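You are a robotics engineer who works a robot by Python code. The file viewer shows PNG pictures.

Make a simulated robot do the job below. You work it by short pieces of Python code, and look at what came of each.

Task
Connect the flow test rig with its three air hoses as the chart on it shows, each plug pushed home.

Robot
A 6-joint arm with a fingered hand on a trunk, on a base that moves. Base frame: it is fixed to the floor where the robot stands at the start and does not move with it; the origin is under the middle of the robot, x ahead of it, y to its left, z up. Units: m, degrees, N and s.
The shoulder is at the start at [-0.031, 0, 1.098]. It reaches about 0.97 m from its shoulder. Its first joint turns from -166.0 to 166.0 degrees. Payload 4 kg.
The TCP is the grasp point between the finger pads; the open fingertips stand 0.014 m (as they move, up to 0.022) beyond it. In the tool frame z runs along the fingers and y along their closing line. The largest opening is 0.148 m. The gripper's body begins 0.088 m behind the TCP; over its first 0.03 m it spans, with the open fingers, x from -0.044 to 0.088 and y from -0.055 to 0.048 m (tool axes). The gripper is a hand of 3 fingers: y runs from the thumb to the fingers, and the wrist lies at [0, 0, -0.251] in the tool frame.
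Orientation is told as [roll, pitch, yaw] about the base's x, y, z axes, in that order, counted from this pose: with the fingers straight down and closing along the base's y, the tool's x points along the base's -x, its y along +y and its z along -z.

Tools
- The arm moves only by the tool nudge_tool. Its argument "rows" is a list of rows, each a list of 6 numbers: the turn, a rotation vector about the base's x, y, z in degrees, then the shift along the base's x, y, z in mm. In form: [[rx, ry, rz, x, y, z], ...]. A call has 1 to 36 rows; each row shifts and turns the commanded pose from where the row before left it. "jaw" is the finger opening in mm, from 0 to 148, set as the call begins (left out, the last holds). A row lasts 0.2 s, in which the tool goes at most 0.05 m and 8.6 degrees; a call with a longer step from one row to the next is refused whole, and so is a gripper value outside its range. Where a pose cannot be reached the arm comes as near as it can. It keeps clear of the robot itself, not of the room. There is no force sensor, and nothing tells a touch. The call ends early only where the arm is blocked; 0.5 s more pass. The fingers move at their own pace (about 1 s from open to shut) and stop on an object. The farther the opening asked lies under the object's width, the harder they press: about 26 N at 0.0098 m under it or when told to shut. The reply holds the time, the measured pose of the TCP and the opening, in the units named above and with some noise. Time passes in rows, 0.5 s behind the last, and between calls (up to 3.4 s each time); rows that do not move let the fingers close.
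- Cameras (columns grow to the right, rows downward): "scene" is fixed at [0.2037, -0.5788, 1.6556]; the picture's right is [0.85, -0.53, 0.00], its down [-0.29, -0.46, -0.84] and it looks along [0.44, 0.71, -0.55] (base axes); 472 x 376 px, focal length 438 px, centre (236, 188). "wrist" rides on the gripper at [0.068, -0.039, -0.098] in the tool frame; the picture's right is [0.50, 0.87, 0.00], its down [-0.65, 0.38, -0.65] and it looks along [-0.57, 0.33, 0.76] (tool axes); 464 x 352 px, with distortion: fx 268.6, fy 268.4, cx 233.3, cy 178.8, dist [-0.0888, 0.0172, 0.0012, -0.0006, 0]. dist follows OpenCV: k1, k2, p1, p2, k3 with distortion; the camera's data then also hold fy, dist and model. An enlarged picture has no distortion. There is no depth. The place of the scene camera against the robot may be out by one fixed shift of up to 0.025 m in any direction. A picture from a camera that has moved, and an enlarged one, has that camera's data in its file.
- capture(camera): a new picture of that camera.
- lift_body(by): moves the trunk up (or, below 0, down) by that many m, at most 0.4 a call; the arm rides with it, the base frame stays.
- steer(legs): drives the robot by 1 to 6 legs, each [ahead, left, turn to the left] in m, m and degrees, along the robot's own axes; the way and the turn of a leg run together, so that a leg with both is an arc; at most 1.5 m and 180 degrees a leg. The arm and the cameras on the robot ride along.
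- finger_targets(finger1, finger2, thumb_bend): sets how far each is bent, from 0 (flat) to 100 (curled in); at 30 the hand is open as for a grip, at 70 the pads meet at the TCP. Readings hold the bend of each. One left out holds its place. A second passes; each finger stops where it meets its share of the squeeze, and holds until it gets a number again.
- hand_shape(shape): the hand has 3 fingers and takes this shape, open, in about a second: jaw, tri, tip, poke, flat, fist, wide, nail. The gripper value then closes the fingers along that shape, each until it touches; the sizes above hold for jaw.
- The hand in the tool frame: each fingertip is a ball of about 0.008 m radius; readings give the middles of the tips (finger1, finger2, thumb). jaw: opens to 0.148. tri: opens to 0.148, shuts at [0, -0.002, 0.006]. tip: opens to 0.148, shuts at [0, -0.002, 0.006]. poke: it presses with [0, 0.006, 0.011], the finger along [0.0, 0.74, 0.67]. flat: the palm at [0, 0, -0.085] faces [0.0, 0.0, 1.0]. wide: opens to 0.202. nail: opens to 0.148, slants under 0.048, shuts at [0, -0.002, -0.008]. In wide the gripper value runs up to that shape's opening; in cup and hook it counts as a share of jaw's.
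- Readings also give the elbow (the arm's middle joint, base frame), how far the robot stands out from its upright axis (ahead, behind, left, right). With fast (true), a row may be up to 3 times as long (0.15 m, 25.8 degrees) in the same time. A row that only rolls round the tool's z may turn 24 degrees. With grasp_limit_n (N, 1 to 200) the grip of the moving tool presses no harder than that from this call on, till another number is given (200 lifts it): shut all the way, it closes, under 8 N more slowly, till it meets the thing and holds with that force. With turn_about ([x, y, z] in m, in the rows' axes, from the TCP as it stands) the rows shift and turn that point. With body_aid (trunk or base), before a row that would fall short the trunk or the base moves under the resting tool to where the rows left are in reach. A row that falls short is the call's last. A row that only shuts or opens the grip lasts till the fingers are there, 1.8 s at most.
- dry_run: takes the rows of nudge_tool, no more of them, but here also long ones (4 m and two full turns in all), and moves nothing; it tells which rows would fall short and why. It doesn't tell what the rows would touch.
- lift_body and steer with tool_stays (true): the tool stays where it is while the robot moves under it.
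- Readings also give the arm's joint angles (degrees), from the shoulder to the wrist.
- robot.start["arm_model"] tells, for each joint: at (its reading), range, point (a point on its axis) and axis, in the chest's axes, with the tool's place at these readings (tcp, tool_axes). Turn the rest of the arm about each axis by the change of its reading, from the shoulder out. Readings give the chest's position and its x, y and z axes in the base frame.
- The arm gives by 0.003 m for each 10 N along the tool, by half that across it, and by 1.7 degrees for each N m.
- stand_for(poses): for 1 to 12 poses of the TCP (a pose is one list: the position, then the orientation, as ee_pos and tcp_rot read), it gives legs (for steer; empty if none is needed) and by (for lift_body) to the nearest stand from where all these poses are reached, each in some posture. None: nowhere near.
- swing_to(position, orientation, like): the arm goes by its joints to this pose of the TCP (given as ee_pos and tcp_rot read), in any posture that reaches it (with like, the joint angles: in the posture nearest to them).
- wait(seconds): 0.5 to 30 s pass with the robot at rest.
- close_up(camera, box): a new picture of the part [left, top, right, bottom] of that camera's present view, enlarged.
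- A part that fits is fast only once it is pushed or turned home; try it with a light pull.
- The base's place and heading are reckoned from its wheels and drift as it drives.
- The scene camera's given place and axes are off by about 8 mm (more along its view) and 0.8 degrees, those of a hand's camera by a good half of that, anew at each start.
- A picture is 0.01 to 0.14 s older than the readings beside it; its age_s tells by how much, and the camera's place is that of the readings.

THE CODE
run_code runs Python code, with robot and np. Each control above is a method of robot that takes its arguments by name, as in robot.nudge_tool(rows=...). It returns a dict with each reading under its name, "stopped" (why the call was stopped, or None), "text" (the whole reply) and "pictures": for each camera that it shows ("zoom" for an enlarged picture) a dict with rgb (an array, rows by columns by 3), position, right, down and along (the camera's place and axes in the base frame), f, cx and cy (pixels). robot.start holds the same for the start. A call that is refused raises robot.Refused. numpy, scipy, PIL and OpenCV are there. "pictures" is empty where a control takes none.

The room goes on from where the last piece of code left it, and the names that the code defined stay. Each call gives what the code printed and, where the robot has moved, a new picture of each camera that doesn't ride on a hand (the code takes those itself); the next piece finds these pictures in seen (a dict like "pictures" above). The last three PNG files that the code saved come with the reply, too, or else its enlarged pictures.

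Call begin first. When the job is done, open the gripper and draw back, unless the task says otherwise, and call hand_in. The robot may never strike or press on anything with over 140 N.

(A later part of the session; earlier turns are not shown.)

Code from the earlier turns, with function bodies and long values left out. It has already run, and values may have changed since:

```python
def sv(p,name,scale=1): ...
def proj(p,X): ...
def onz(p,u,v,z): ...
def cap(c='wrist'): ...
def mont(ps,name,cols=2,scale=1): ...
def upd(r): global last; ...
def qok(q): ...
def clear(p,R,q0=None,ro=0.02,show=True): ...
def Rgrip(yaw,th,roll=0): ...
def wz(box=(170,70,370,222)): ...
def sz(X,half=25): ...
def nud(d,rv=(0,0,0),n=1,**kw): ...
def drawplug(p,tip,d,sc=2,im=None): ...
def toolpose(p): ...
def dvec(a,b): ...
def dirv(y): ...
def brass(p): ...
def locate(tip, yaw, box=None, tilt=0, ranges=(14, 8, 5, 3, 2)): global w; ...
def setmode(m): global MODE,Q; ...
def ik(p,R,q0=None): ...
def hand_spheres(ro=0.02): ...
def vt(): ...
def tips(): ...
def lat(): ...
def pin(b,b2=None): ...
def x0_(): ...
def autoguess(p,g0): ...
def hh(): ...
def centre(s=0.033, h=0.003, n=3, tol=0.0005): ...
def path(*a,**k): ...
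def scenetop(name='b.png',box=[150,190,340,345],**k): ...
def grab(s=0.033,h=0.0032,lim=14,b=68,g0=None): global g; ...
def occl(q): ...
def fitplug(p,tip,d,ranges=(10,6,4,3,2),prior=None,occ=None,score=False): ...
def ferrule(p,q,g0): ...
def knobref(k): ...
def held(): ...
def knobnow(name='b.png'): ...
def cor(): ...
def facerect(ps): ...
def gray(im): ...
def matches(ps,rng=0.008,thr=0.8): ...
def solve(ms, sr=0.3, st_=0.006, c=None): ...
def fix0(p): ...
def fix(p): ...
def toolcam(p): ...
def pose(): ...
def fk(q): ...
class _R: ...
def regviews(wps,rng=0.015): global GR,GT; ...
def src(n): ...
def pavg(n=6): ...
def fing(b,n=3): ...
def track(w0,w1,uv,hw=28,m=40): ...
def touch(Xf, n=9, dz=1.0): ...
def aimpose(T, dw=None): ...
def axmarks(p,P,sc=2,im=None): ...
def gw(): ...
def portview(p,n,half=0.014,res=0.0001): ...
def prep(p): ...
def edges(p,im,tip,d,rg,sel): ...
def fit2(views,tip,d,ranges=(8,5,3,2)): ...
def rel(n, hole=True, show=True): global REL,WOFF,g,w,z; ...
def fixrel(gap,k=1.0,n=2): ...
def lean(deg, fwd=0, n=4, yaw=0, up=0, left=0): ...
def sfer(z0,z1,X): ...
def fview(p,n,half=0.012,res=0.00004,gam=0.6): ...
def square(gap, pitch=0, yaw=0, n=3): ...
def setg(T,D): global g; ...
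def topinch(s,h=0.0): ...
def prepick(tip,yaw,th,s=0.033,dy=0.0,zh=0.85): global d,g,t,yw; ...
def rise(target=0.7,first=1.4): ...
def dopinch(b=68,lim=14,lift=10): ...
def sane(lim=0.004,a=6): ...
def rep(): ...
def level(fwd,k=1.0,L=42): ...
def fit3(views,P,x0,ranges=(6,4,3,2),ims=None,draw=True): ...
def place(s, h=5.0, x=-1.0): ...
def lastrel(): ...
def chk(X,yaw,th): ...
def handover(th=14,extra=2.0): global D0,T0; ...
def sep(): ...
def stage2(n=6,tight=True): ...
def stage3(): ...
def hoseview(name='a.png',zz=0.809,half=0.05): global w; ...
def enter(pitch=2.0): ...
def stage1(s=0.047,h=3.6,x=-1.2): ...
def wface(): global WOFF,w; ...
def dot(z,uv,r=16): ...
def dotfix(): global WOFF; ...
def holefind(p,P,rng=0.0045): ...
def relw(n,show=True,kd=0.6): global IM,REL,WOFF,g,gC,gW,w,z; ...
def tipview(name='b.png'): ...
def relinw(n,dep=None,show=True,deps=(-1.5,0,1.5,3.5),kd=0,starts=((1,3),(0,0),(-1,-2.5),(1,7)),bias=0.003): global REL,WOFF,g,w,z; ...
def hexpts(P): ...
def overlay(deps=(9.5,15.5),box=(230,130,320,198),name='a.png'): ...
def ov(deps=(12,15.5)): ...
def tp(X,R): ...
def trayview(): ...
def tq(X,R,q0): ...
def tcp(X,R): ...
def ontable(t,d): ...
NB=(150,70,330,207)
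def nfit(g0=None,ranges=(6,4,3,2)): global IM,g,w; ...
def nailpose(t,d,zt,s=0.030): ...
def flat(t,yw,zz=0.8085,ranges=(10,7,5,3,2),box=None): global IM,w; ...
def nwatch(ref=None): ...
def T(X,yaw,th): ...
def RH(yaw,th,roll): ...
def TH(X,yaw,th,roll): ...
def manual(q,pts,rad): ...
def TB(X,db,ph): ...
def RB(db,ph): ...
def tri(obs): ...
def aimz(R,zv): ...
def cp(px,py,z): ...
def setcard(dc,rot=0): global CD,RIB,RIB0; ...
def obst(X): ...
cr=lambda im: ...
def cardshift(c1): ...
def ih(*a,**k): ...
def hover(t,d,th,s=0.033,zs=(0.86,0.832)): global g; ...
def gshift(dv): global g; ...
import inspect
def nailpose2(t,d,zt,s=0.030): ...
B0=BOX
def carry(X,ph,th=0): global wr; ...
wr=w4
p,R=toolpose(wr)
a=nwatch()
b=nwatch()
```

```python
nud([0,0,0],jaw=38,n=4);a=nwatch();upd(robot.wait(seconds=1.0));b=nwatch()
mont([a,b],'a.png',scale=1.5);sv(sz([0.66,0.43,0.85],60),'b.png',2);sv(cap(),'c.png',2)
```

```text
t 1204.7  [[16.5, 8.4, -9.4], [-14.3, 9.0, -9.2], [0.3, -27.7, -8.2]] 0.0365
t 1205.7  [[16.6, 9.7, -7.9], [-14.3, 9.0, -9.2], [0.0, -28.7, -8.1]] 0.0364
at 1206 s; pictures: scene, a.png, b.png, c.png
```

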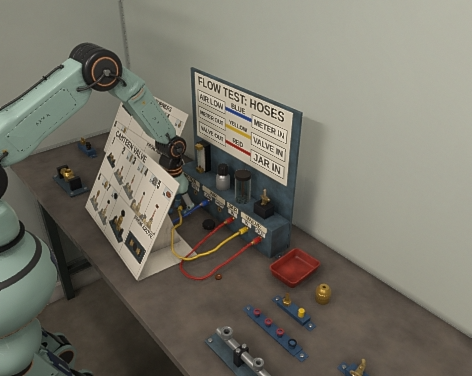

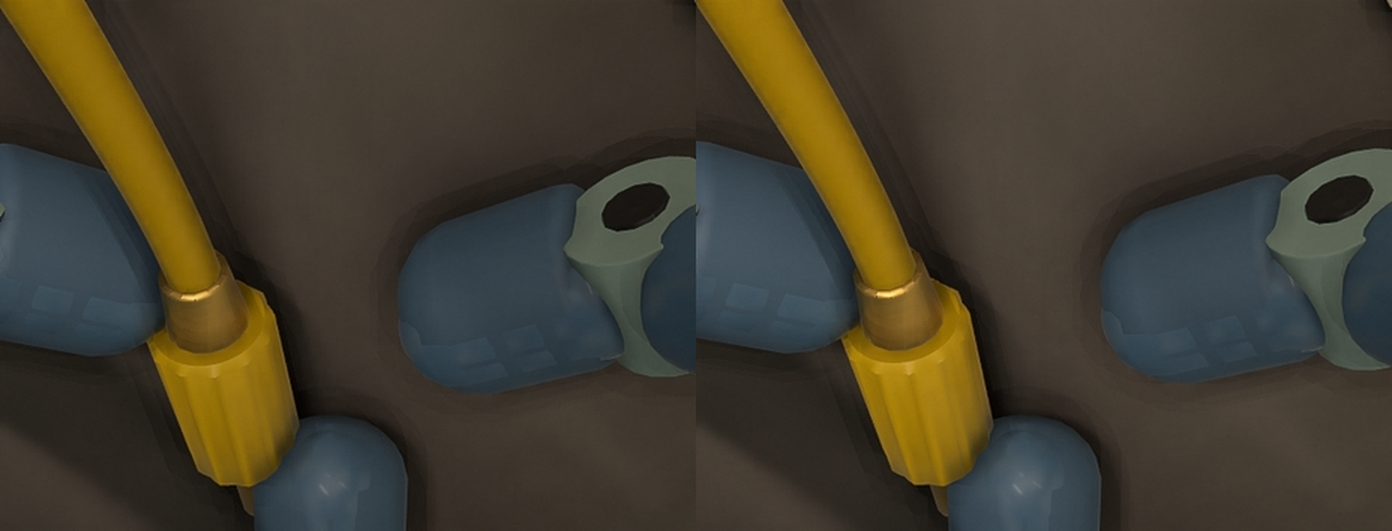

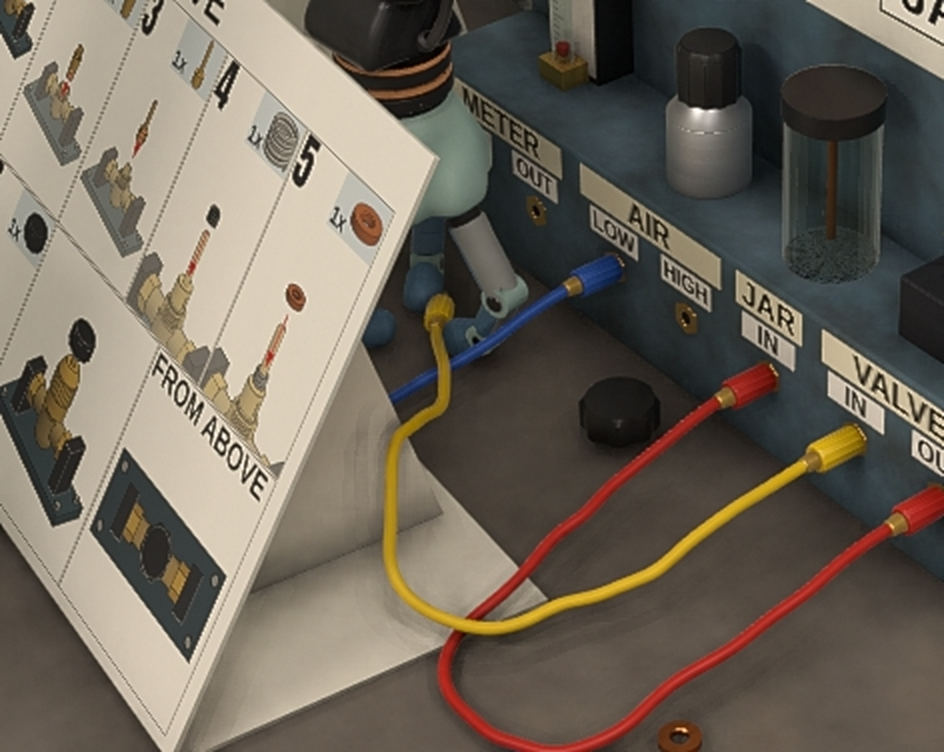

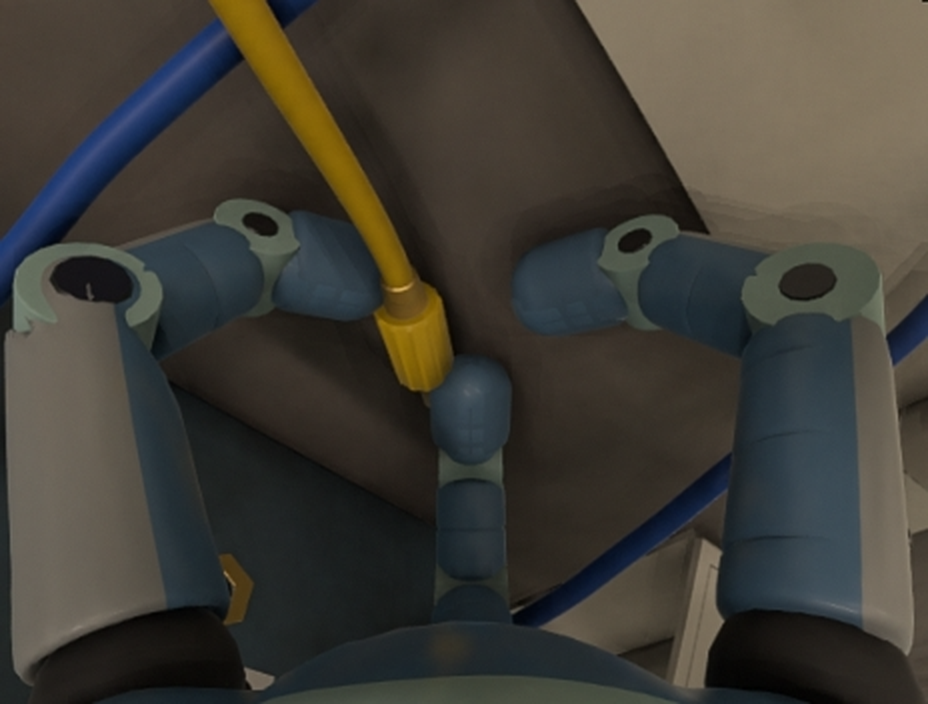

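```python
nud([0,0,0],jaw=48,n=3);nud([0,0,30],n=6);a=cap()
path([T([0.685,0.54,0.90],115,0)],step=0.012)
sv(a,'a.png',2);sv(sz([0.66,0.43,0.85],60),'b.png',2);sv(cap(),'c.png',2)
```

```text
rows 6 q end [  -0.   40.   96.    0.   38. -105.]  {'card': (37, 'cam'), 'rigbox': (28, 'finger'), 'table': (31, 'tip')}
pinch [0.6815 0.5473 0.8946] yaw -245.0 j [0.1, 40.2, 0.0, 96.8, 0.1, 37.4, -105.0] t 1215.0
at 1215 s; pictures: scene, a.png, b.png, c.png
```

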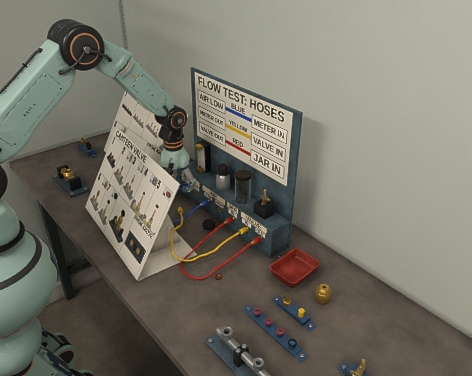

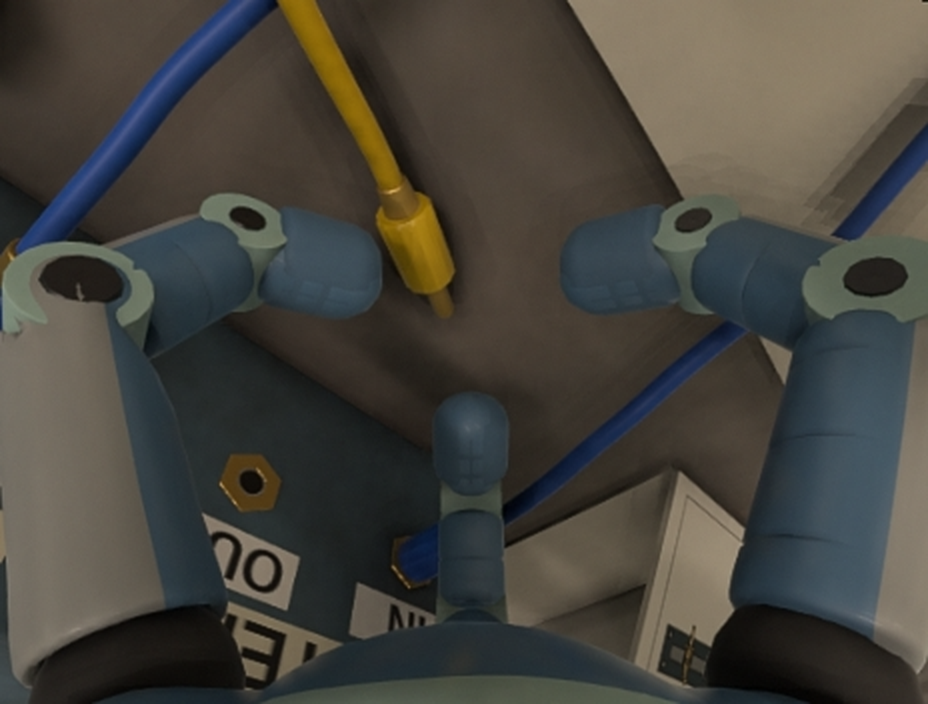

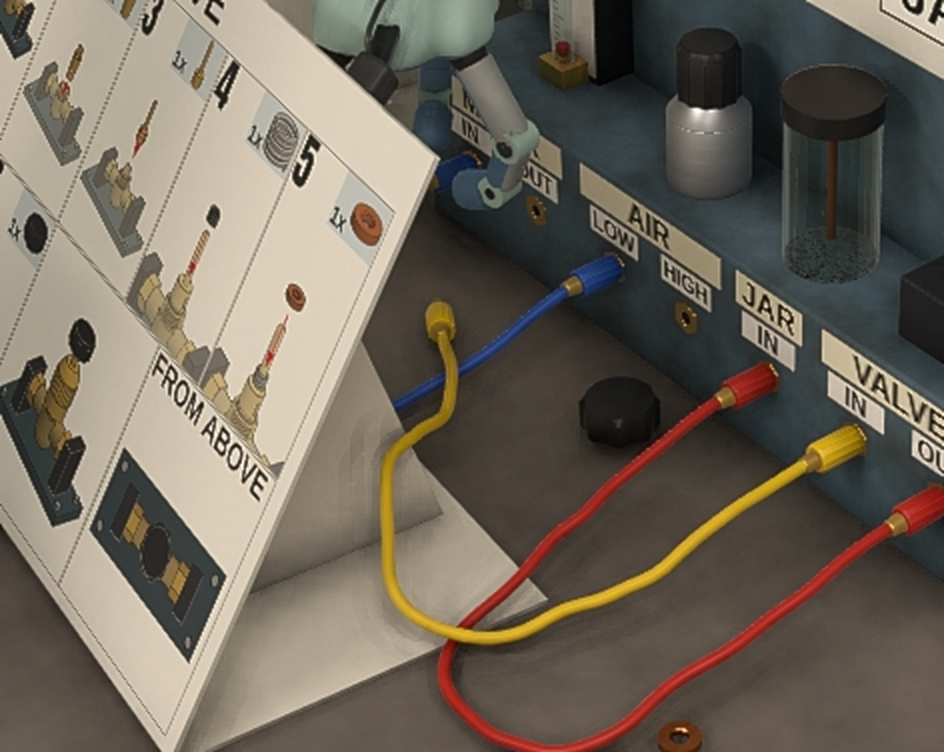

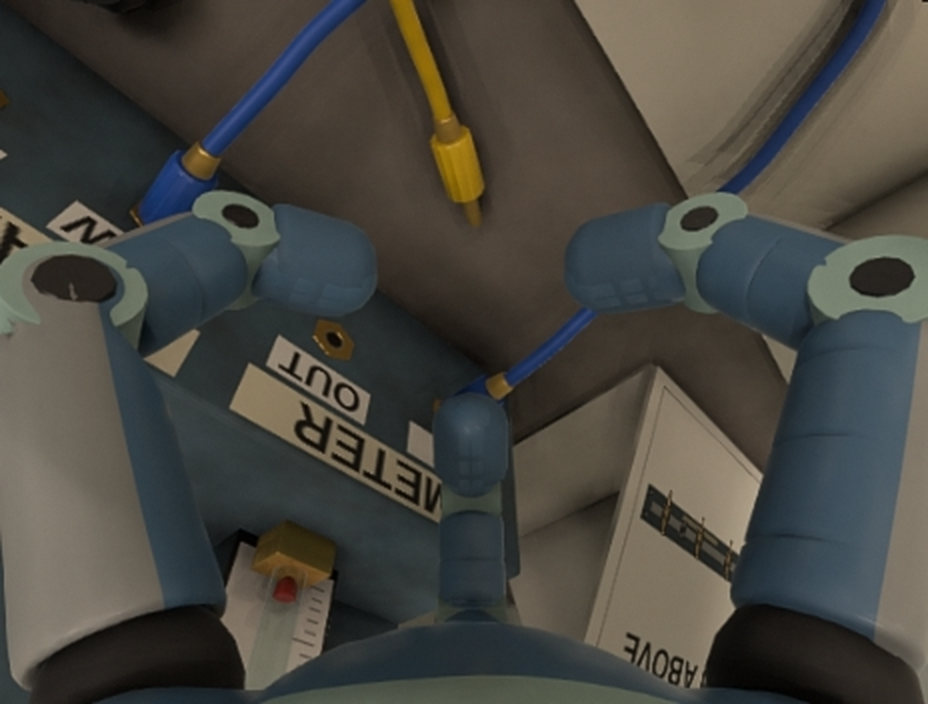

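```python
f_=fix(cap());tp0=onz(f_,474/2,222/2,0.804);fe=onz(f_,445/2,122/2,0.814);print(tp0,fe,np.linalg.norm(tp0-fe))
d0=(tp0-fe)/np.linalg.norm(tp0-fe);u,v=proj(f_,(tp0+fe)/2);w=wz((u-46,v-35,u+46,v+35))
t,d,IM,e=fitplug(w,tp0,d0,ranges=(10,7,5,3,2),prior=lambda t,d:np.array([(min((t-0.002*d)[2]-0.803,(t-0.016*d)[2]-0.8073))/0.0004]))
print(t,np.degrees(np.arctan2(d[1],d[0])),np.degrees(np.arcsin(d[2])),e);sv({'rgb':IM},'a.png')
sv({'rgb':drawplug(sz(t-0.025*d,14),t,d)},'b.png')
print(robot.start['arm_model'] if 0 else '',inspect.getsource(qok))
for X,ph in [((0.685,0.535,0.803),70),((0.685,0.535,0.803),60),((0.675,0.60,0.87),55),((0.675,0.62,0.92),50),((0.68,0.63,0.95),45),((0.675,0.60,0.90),35)]:
    print(X,ph,end=' ');clear(np.array(X),Rgrip(ph+90,0))
```

```text
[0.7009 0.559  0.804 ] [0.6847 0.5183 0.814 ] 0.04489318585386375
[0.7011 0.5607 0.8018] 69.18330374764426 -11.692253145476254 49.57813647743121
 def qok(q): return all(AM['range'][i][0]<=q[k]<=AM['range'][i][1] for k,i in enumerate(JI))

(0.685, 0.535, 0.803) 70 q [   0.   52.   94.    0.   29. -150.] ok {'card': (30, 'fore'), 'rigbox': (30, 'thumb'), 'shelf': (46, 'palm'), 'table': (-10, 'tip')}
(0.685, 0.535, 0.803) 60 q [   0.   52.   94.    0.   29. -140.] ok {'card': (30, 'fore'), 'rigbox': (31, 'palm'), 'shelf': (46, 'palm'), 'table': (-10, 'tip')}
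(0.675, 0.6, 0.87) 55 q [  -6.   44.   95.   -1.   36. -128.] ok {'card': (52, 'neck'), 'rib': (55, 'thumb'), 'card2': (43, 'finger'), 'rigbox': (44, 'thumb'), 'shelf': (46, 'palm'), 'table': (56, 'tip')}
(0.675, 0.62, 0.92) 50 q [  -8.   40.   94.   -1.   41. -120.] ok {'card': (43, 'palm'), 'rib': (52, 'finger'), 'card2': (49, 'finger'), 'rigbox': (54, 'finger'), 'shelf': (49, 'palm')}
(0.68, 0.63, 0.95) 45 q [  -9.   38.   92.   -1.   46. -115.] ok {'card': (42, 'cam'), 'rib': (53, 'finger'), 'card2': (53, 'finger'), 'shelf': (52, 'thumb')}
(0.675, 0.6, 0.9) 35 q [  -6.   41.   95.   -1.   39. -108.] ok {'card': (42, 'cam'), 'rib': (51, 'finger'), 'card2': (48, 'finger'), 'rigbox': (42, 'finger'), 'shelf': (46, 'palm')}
at 1215 s; pictures: a.png, b.png
```

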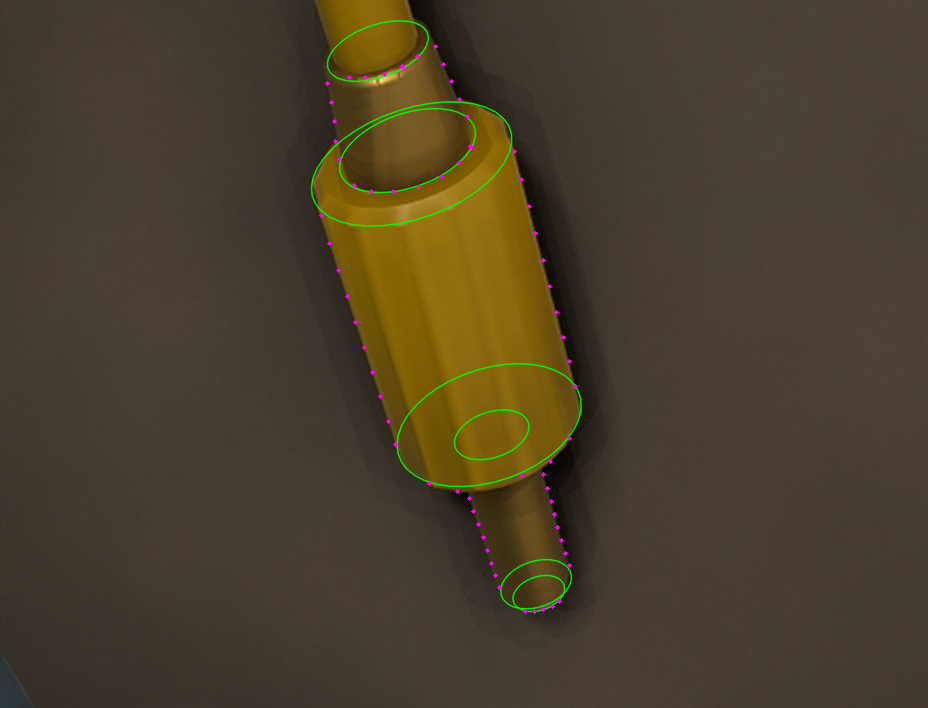

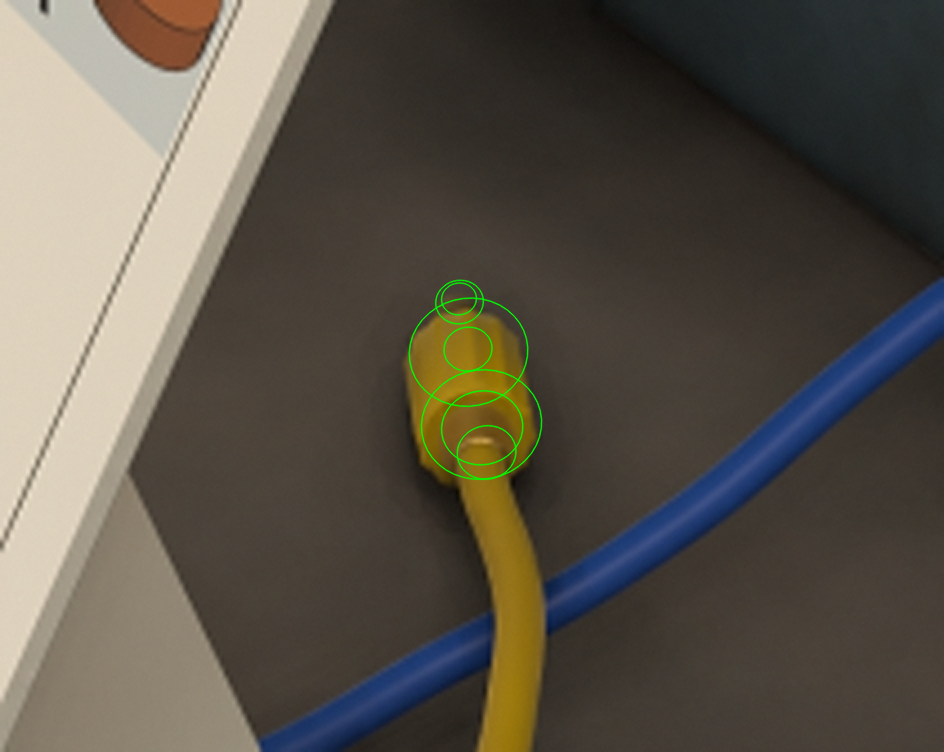

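```python
def tilted(t,d):
    global w,IM
    w=wz(NB)
    t,d,IM,e=max((fitplug(w,t+k*d,d,ranges=(10,7,5,3,2),prior=lambda t,d:np.array([(min((t-0.002*d)[2]-0.803,(t-0.016*d)[2]-0.8073))/0.0002])) for k in (0,-0.002,0.002)),key=lambda r:r[3])
    p,R=toolpose(w);print('tip',t,'yaw %.1f tilt %.1f score %.0f'%(np.degrees(np.arctan2(d[1],d[0])),np.degrees(np.arcsin(d[2])),e),'in hand',(R.T@(t-0.03*d-p)*1e3).round(1),p);return t,d
nud([0,0,0],jaw=38,n=2)
path([nailpose2(t,d,0.87),nailpose2(t,d,0.835)],step=0.012)
t,d=tilted(t,d)
path([nailpose2(t,d,0.813)],step=0.008)
t,d=tilted(t,d);sv({'rgb':IM},'a.png');sv(cap(),'b.png',2)
```

```text
rows 11 q end [   1.   48.   95.    0.   32. -150.]  {'rigbox': (32, 'thumb'), 'table': (21, 'tip')}
pinch [0.6795 0.5373 0.8274] yaw -200.9 j [0.8, 48.4, 0.0, 94.1, 1.1, 33.0, -150.7] t 1218.3
tip [0.6997 0.559  0.8028] yaw 68.8 tilt -11.8 score 53 in hand [ 0.2 -1.3 24. ] [0.6882 0.5322 0.8329]
rows 3 q end [   1.   51.   94.    0.   30. -150.]  {'card': (35, 'fore'), 'rigbox': (30, 'thumb'), 'table': (-1, 'tip')}
pinch [0.6756 0.5364 0.8084] yaw -201.1 j [0.8, 50.3, 0.0, 94.8, 0.6, 29.6, -149.9] t 1219.4
tip [0.6998 0.5595 0.8019] yaw 68.9 tilt -11.7 score 56 in hand [-2.1 -3.   4.6] [0.6856 0.5312 0.8126]
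at 1219 s; pictures: scene, a.png, b.png
```

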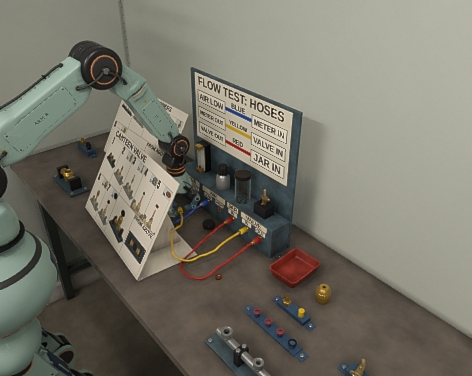

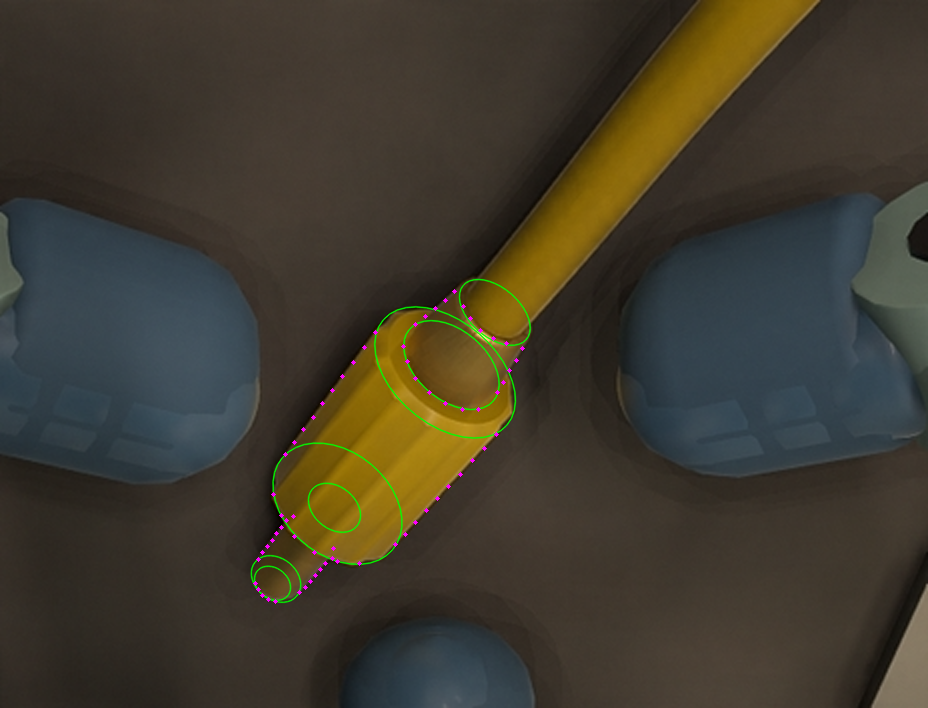

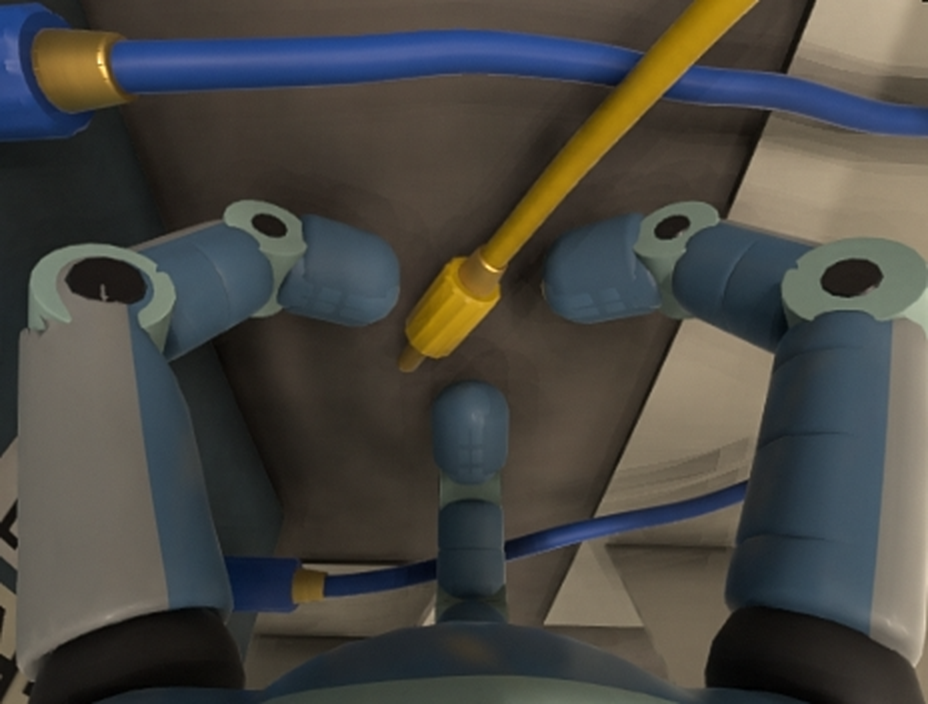

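```python
p,R=pose();nud(R@np.array([-2.8,1.0,0])+[0,0,-8.5],n=3)
BOX=NB
try: lost=touch(t-0.03*d+[0,0,0.007],n=6,dz=1.2)
finally: BOX=B0
t,d=tilted(t,d);sv({'rgb':IM},'a.png')
```

```text
step 0 moved 0.86 side -0.28 sc 0.99 [0.6783 0.5396 0.7987]
  step 1 moved 1.18 side 0.88 sc 0.99 [0.6775 0.5396 0.7967]
  step 2 moved 0.88 side -0.09 sc 0.99 [0.6769 0.5388 0.7956]
  step 3 moved 1.28 side -0.03 sc 0.99 [0.6777 0.5394 0.7938]
  step 4 moved 0.82 side 0.15 sc 0.99 [0.6777 0.5393 0.7933]
  step 5 moved 0.07 side -0.52 sc 0.99 [0.6768 0.5403 0.7949]
tip [0.6993 0.5615 0.804 ] yaw 68.9 tilt -11.8 score 55 in hand [ 1.4 -4.4 -9.3] [0.6851 0.537  0.8009]
at 1223 s; pictures: scene, a.png
```

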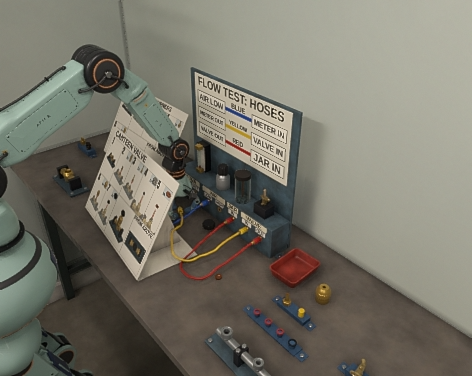

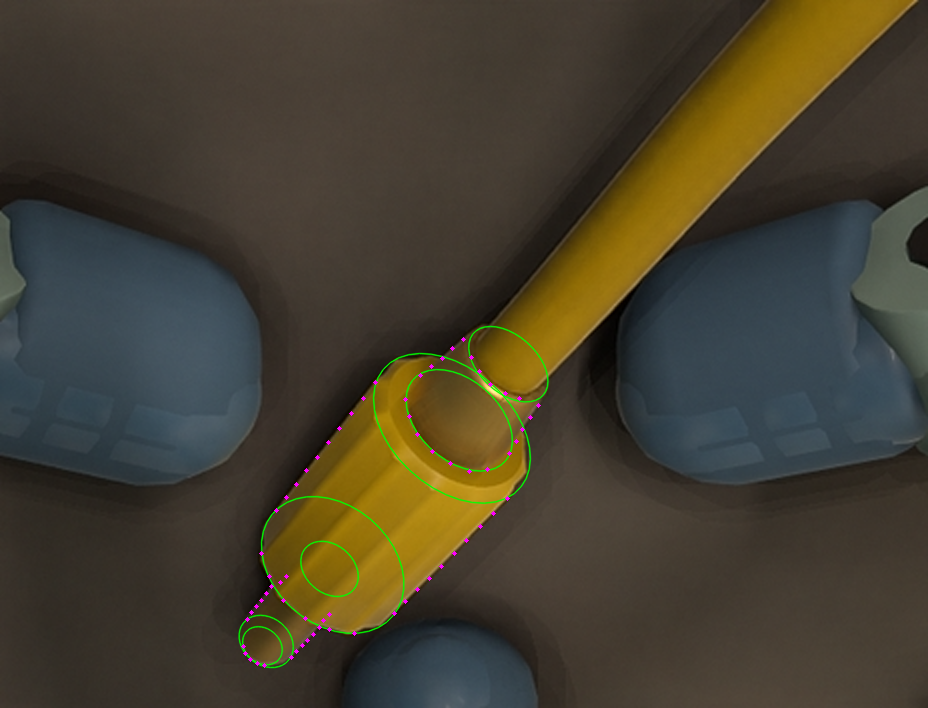

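```python
nud([0,0,0],jaw=0,grasp_limit_n=5,n=5)
wr=nwatch();w0=wr
nud([0,0,16],n=2);wr=nwatch(wr)
carry([0.684,0.55,0.845],69)
mont([w0,wr],'a.png',scale=1.5);sv(sz([0.66,0.43,0.85],60),'b.png',2)
```

```text
t 1224.8  [[11.1, 7.5, -10.0], [-12.1, 7.7, -9.1], [-0.2, -17.1, -8.4]] 0.0177
t 1225.7  [-0.4 -1.5](0.94) [ 0.7 -0.4](0.92) [-0.1 -0.6](0.75) [[11.1, 7.5, -10.0], [-12.1, 7.7, -9.1], [-0.1, -18.5, -8.0]] 0.0156
rows 3 q end [  -1.   47.   95.    0.   33. -148.]  {'rigbox': (33, 'thumb'), 'table': (11, 'tip')}
pinch [0.6759 0.5527 0.8391] yaw -201.1 j [-0.9, 46.7, 0.0, 95.2, 0.2, 32.7, -147.9] t 1226.7
t 1226.7  [ 0.3 -1.4](0.89) [ 0.4 -0.2](0.91) [  0.4 -13.5](0.66) [[11.1, 7.5, -10.0], [-10.9, 8.0, -9.0], [-0.1, -18.5, -8.0]] 0.0155
at 1227 s; pictures: scene, a.png, b.png
```

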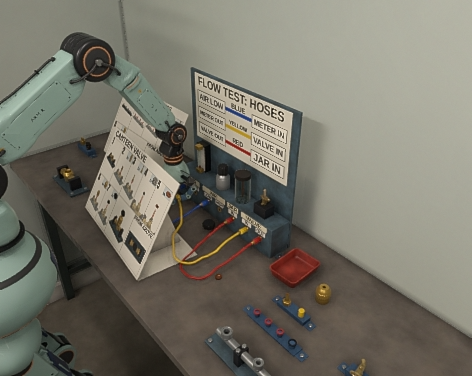

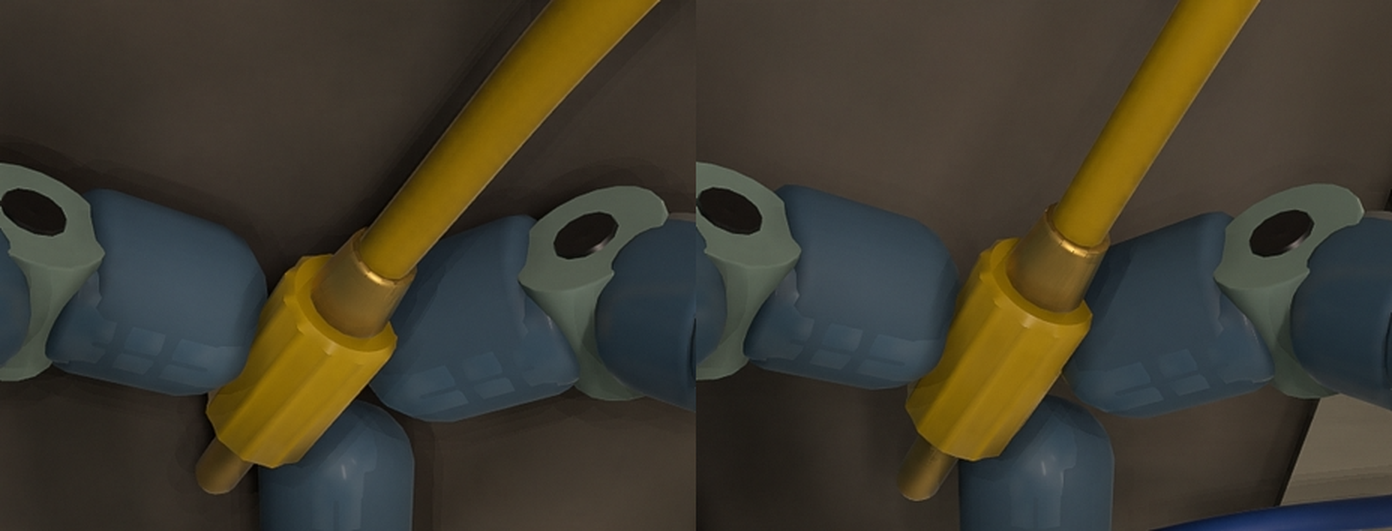

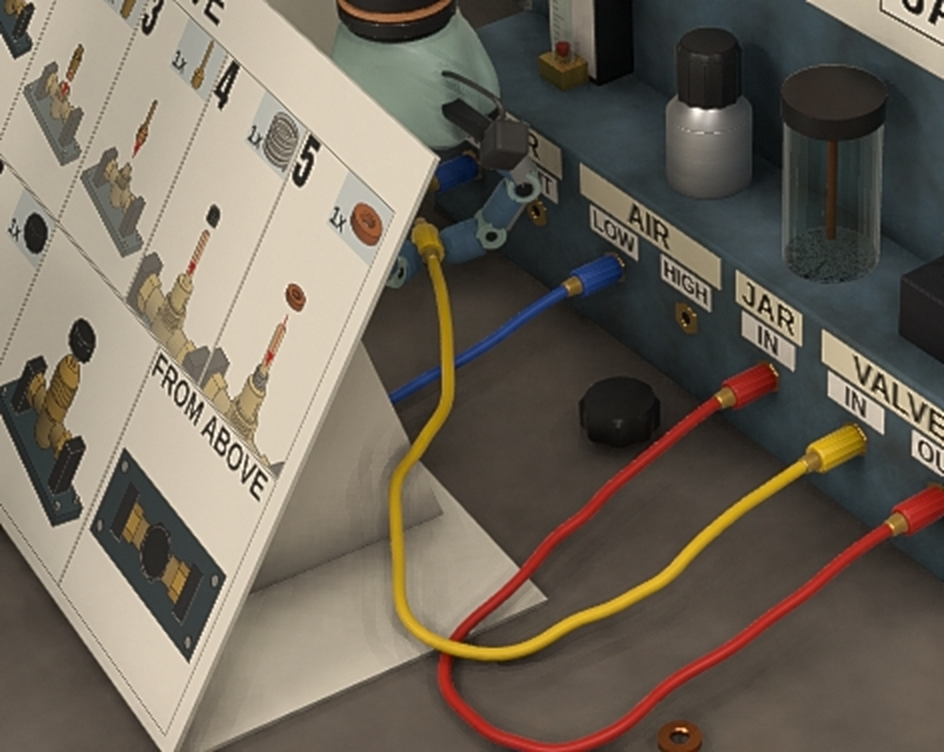

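```python
c0=sz([0.66,0.43,0.85],60)
carry([0.683,0.58,0.858],70);a=sz([0.66,0.43,0.85],60)
def cardmove(a,b):
    return [track(a,b,np.array(uv,float),hw=25,m=12)[0].round(1) for uv in [(183,112),(78,275),(40,170)]]
print(cardmove(c0,a))
if max(np.linalg.norm(x) for x in cardmove(c0,a))<1.0:
    carry([0.68,0.61,0.872],70);b=sz([0.66,0.43,0.85],60);print(cardmove(c0,b));sv(b,'b.png',2)
sv(a,'a.png',2);sv(cap(),'c.png',2)
```

```text
rows 3 q end [  -4.   46.   94.   -0.   35. -145.]  {'rigbox': (33, 'thumb'), 'table': (36, 'tip')}
pinch [0.6744 0.5829 0.8526] yaw -200.3 j [-4.2, 45.7, 0.0, 94.1, -0.7, 35.0, -144.7] t 1227.9
t 1227.9  [-0.1 -0.7](0.99) [ 0.2 -0.1](0.93) [-0.3  1.1](0.76) [[11.1, 7.5, -10.0], [-10.9, 8.0, -9.0], [-0.1, -18.5, -8.0]] 0.0151
[array([-0.,  0.]), array([-0., -0.]), array([-0., -0.])]
rows 3 q end [  -7.   45.   93.   -1.   37. -142.]  {'card2': (39, 'finger'), 'rigbox': (34, 'thumb')}
pinch [0.672  0.6151 0.8654] yaw -199.9 j [-7.4, 44.8, 0.0, 93.0, -1.1, 37.0, -141.7] t 1228.8
t 1228.8  [ 0.  -0.2](0.99) [-0.  -0.1](0.79) [-0.3 -0.4](0.68) [[11.1, 7.5, -10.0], [-10.9, 8.0, -9.0], [-0.1, -18.5, -8.0]] 0.0151
[array([ 0., -0.]), array([-0., -0.]), array([-0., -0.])]
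at 1230 s; pictures: scene, b.png, a.png, c.png
```

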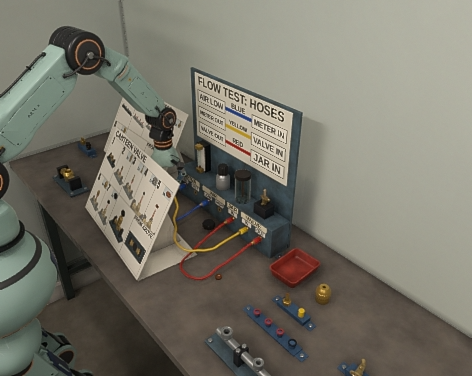

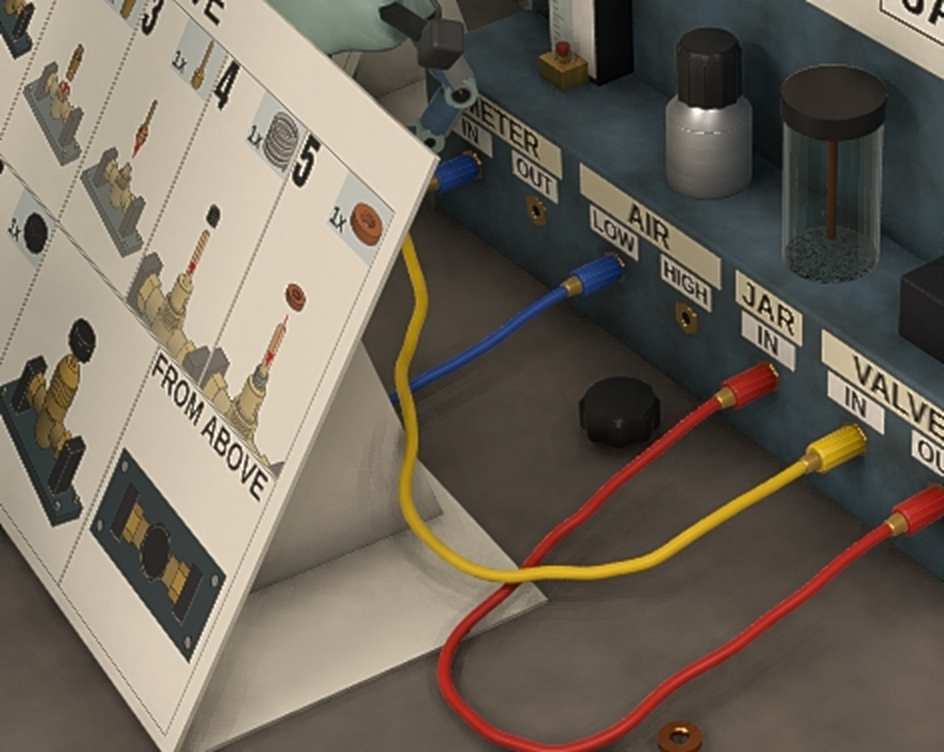

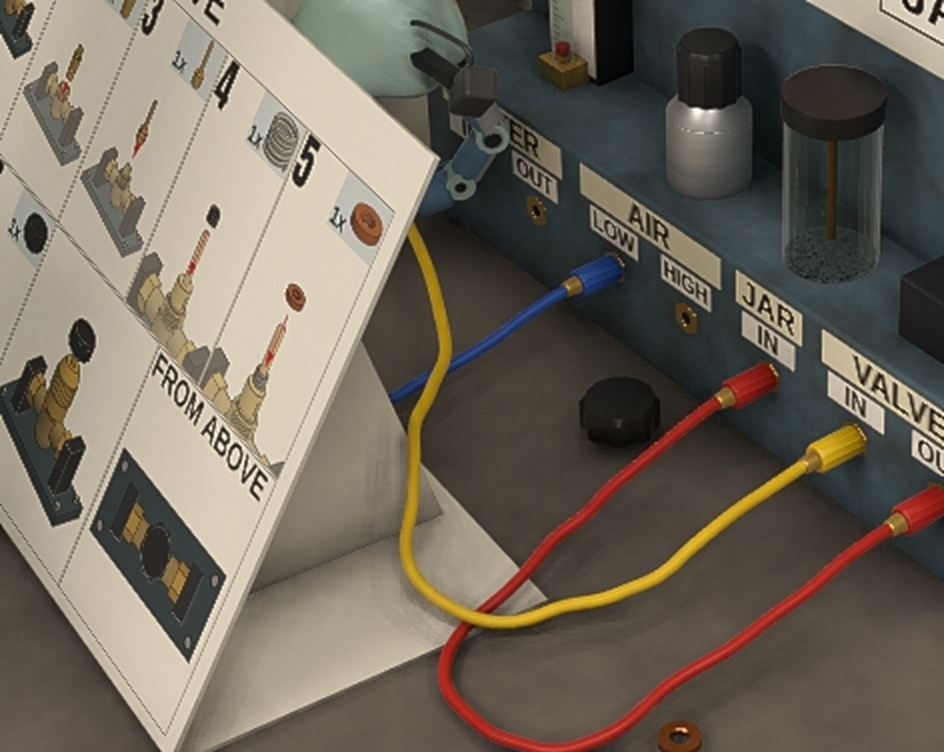

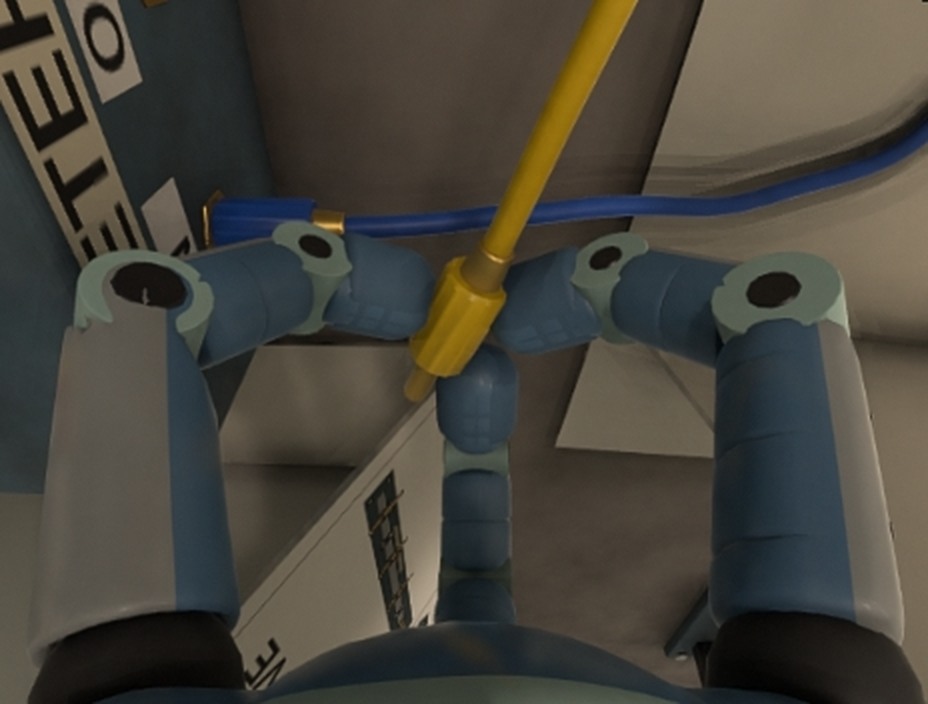

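```python
carry([0.672,0.60,0.872],35);a=cap()
carry([0.668,0.575,0.855],8);b=cap()
sv(a,'a.png',2);sv(sz([0.66,0.43,0.85],60),'b.png',2);sv(b,'c.png',2)
```

```text
rows 9 q end [  -7.   44.   96.   -1.   35. -108.]  {'card2': (37, 'finger'), 'rigbox': (35, 'thumb')}
pinch [0.6674 0.606  0.8668] yaw -234.9 j [-6.3, 43.6, 0.0, 95.8, -0.6, 35.4, -108.0] t 1233.2
t 1233.2  [-0.2 -4. ](0.88) [ 3.3 -0. ](0.52) [-4.8 -1.9](0.47) [[11.1, 7.5, -10.0], [-10.9, 8.0, -9.0], [-0.2, -17.3, -8.3]] 0.0159
rows 7 q end [ -4.  45.  98.  -0.  32. -83.]  {'card': (31, 'cam'), 'rigbox': (29, 'finger')}
pinch [0.6664 0.5832 0.848 ] yaw -262.4 j [-4.1, 44.6, 0.0, 97.7, -1.0, 32.7, -82.5] t 1235.5
t 1235.5  [-0.5 -3.8](0.95) [ 2.6 -0.3](0.77) [-0.9 -4.2](0.52) [[11.1, 7.5, -10.0], [-10.9, 8.0, -9.0], [-0.2, -17.3, -8.3]] 0.0154
at 1236 s; pictures: scene, a.png, b.png, c.png
```

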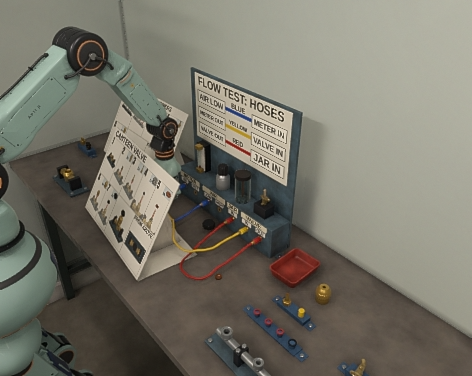

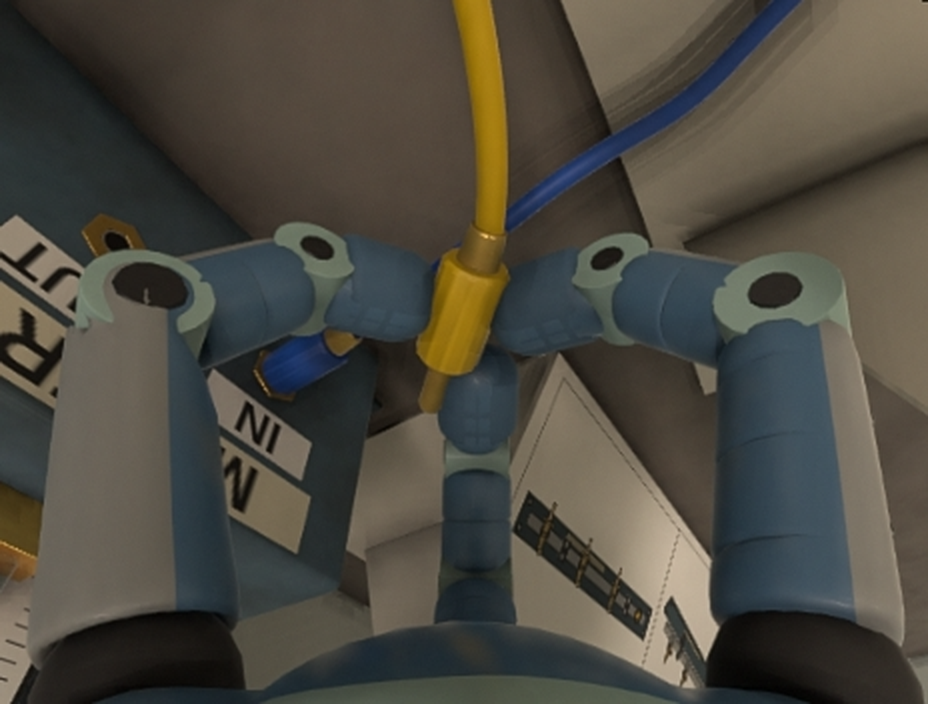

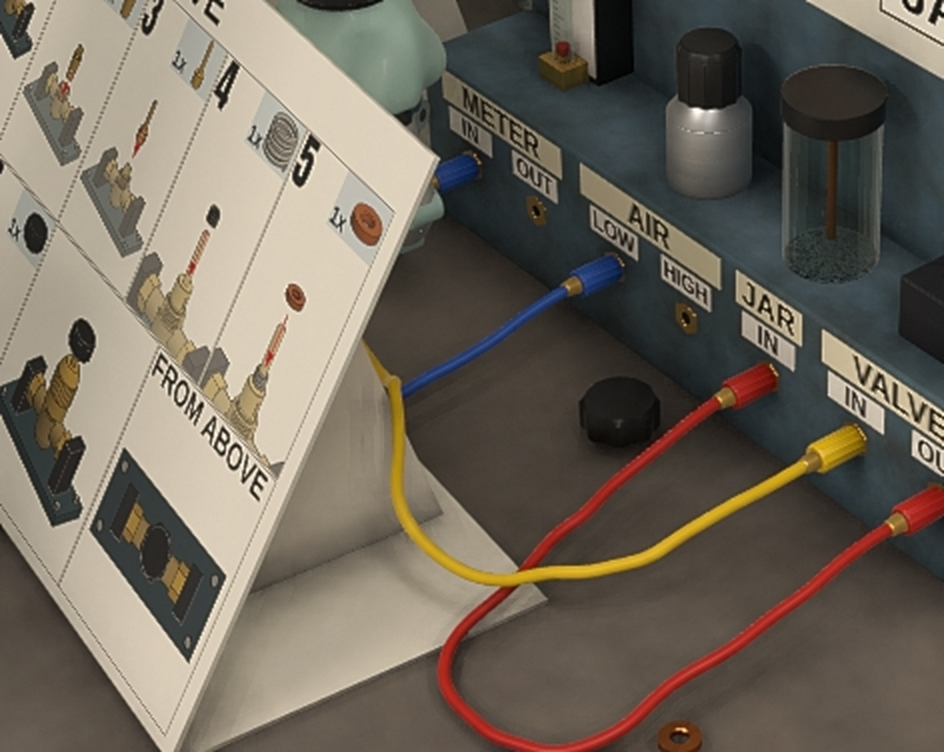

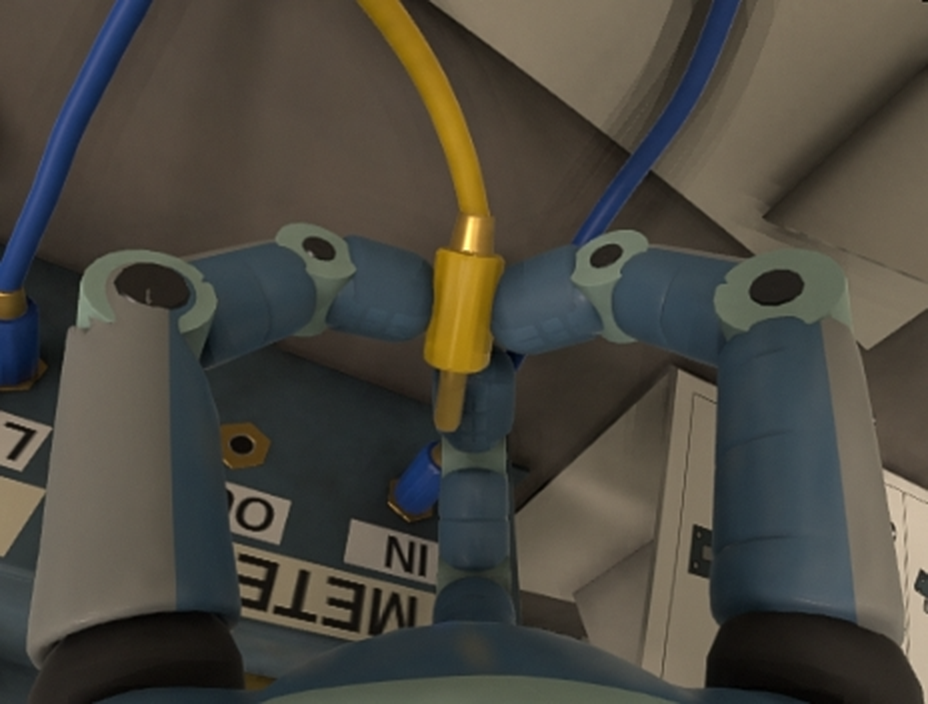

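```python
carry([0.668,0.545,0.84],8);a=cap()
carry([0.668,0.528,0.82],5);b=cap()
sv(a,'a.png',2);sv(sz([0.66,0.43,0.85],60),'b.png',2);sv(b,'c.png',2)
```

```text
rows 3 q end [ -1.  46.  99.   0.  30. -87.]  {'card': (33, 'cam'), 'rigbox': (30, 'finger'), 'table': (26, 'tip')}
pinch [0.6676 0.5542 0.8344] yaw -261.6 j [-0.9, 45.6, 0.0, 99.0, 0.3, 30.0, -87.4] t 1241.1
t 1241.1  [ 0.7 -2.3](0.93) [-4.9  2.2](0.50) [ 4.4 -4.9](-0.26) [[10.3, 7.7, -10.4], [-9.7, 8.8, -8.7], [0.7, -17.2, -9.0]] 0.0158
rows 3 q end [  1.  48.  99.   0.  28. -86.]  {'card': (30, 'fore'), 'rigbox': (33, 'finger'), 'table': (6, 'tip')}
pinch [0.6667 0.5366 0.8153] yaw -265.1 j [1.0, 47.8, 0.0, 99.0, 0.5, 27.9, -86.1] t 1242.6
t 1242.6  [-0.5  0.4](0.99) [-0.  0.](0.93) [-4.  -2.2](0.79) [[10.9, 6.1, -10.1], [-9.7, 8.8, -8.7], [-0.4, -17.1, -7.3]] 0.0154
at 1244 s; pictures: scene, a.png, b.png, c.png
```

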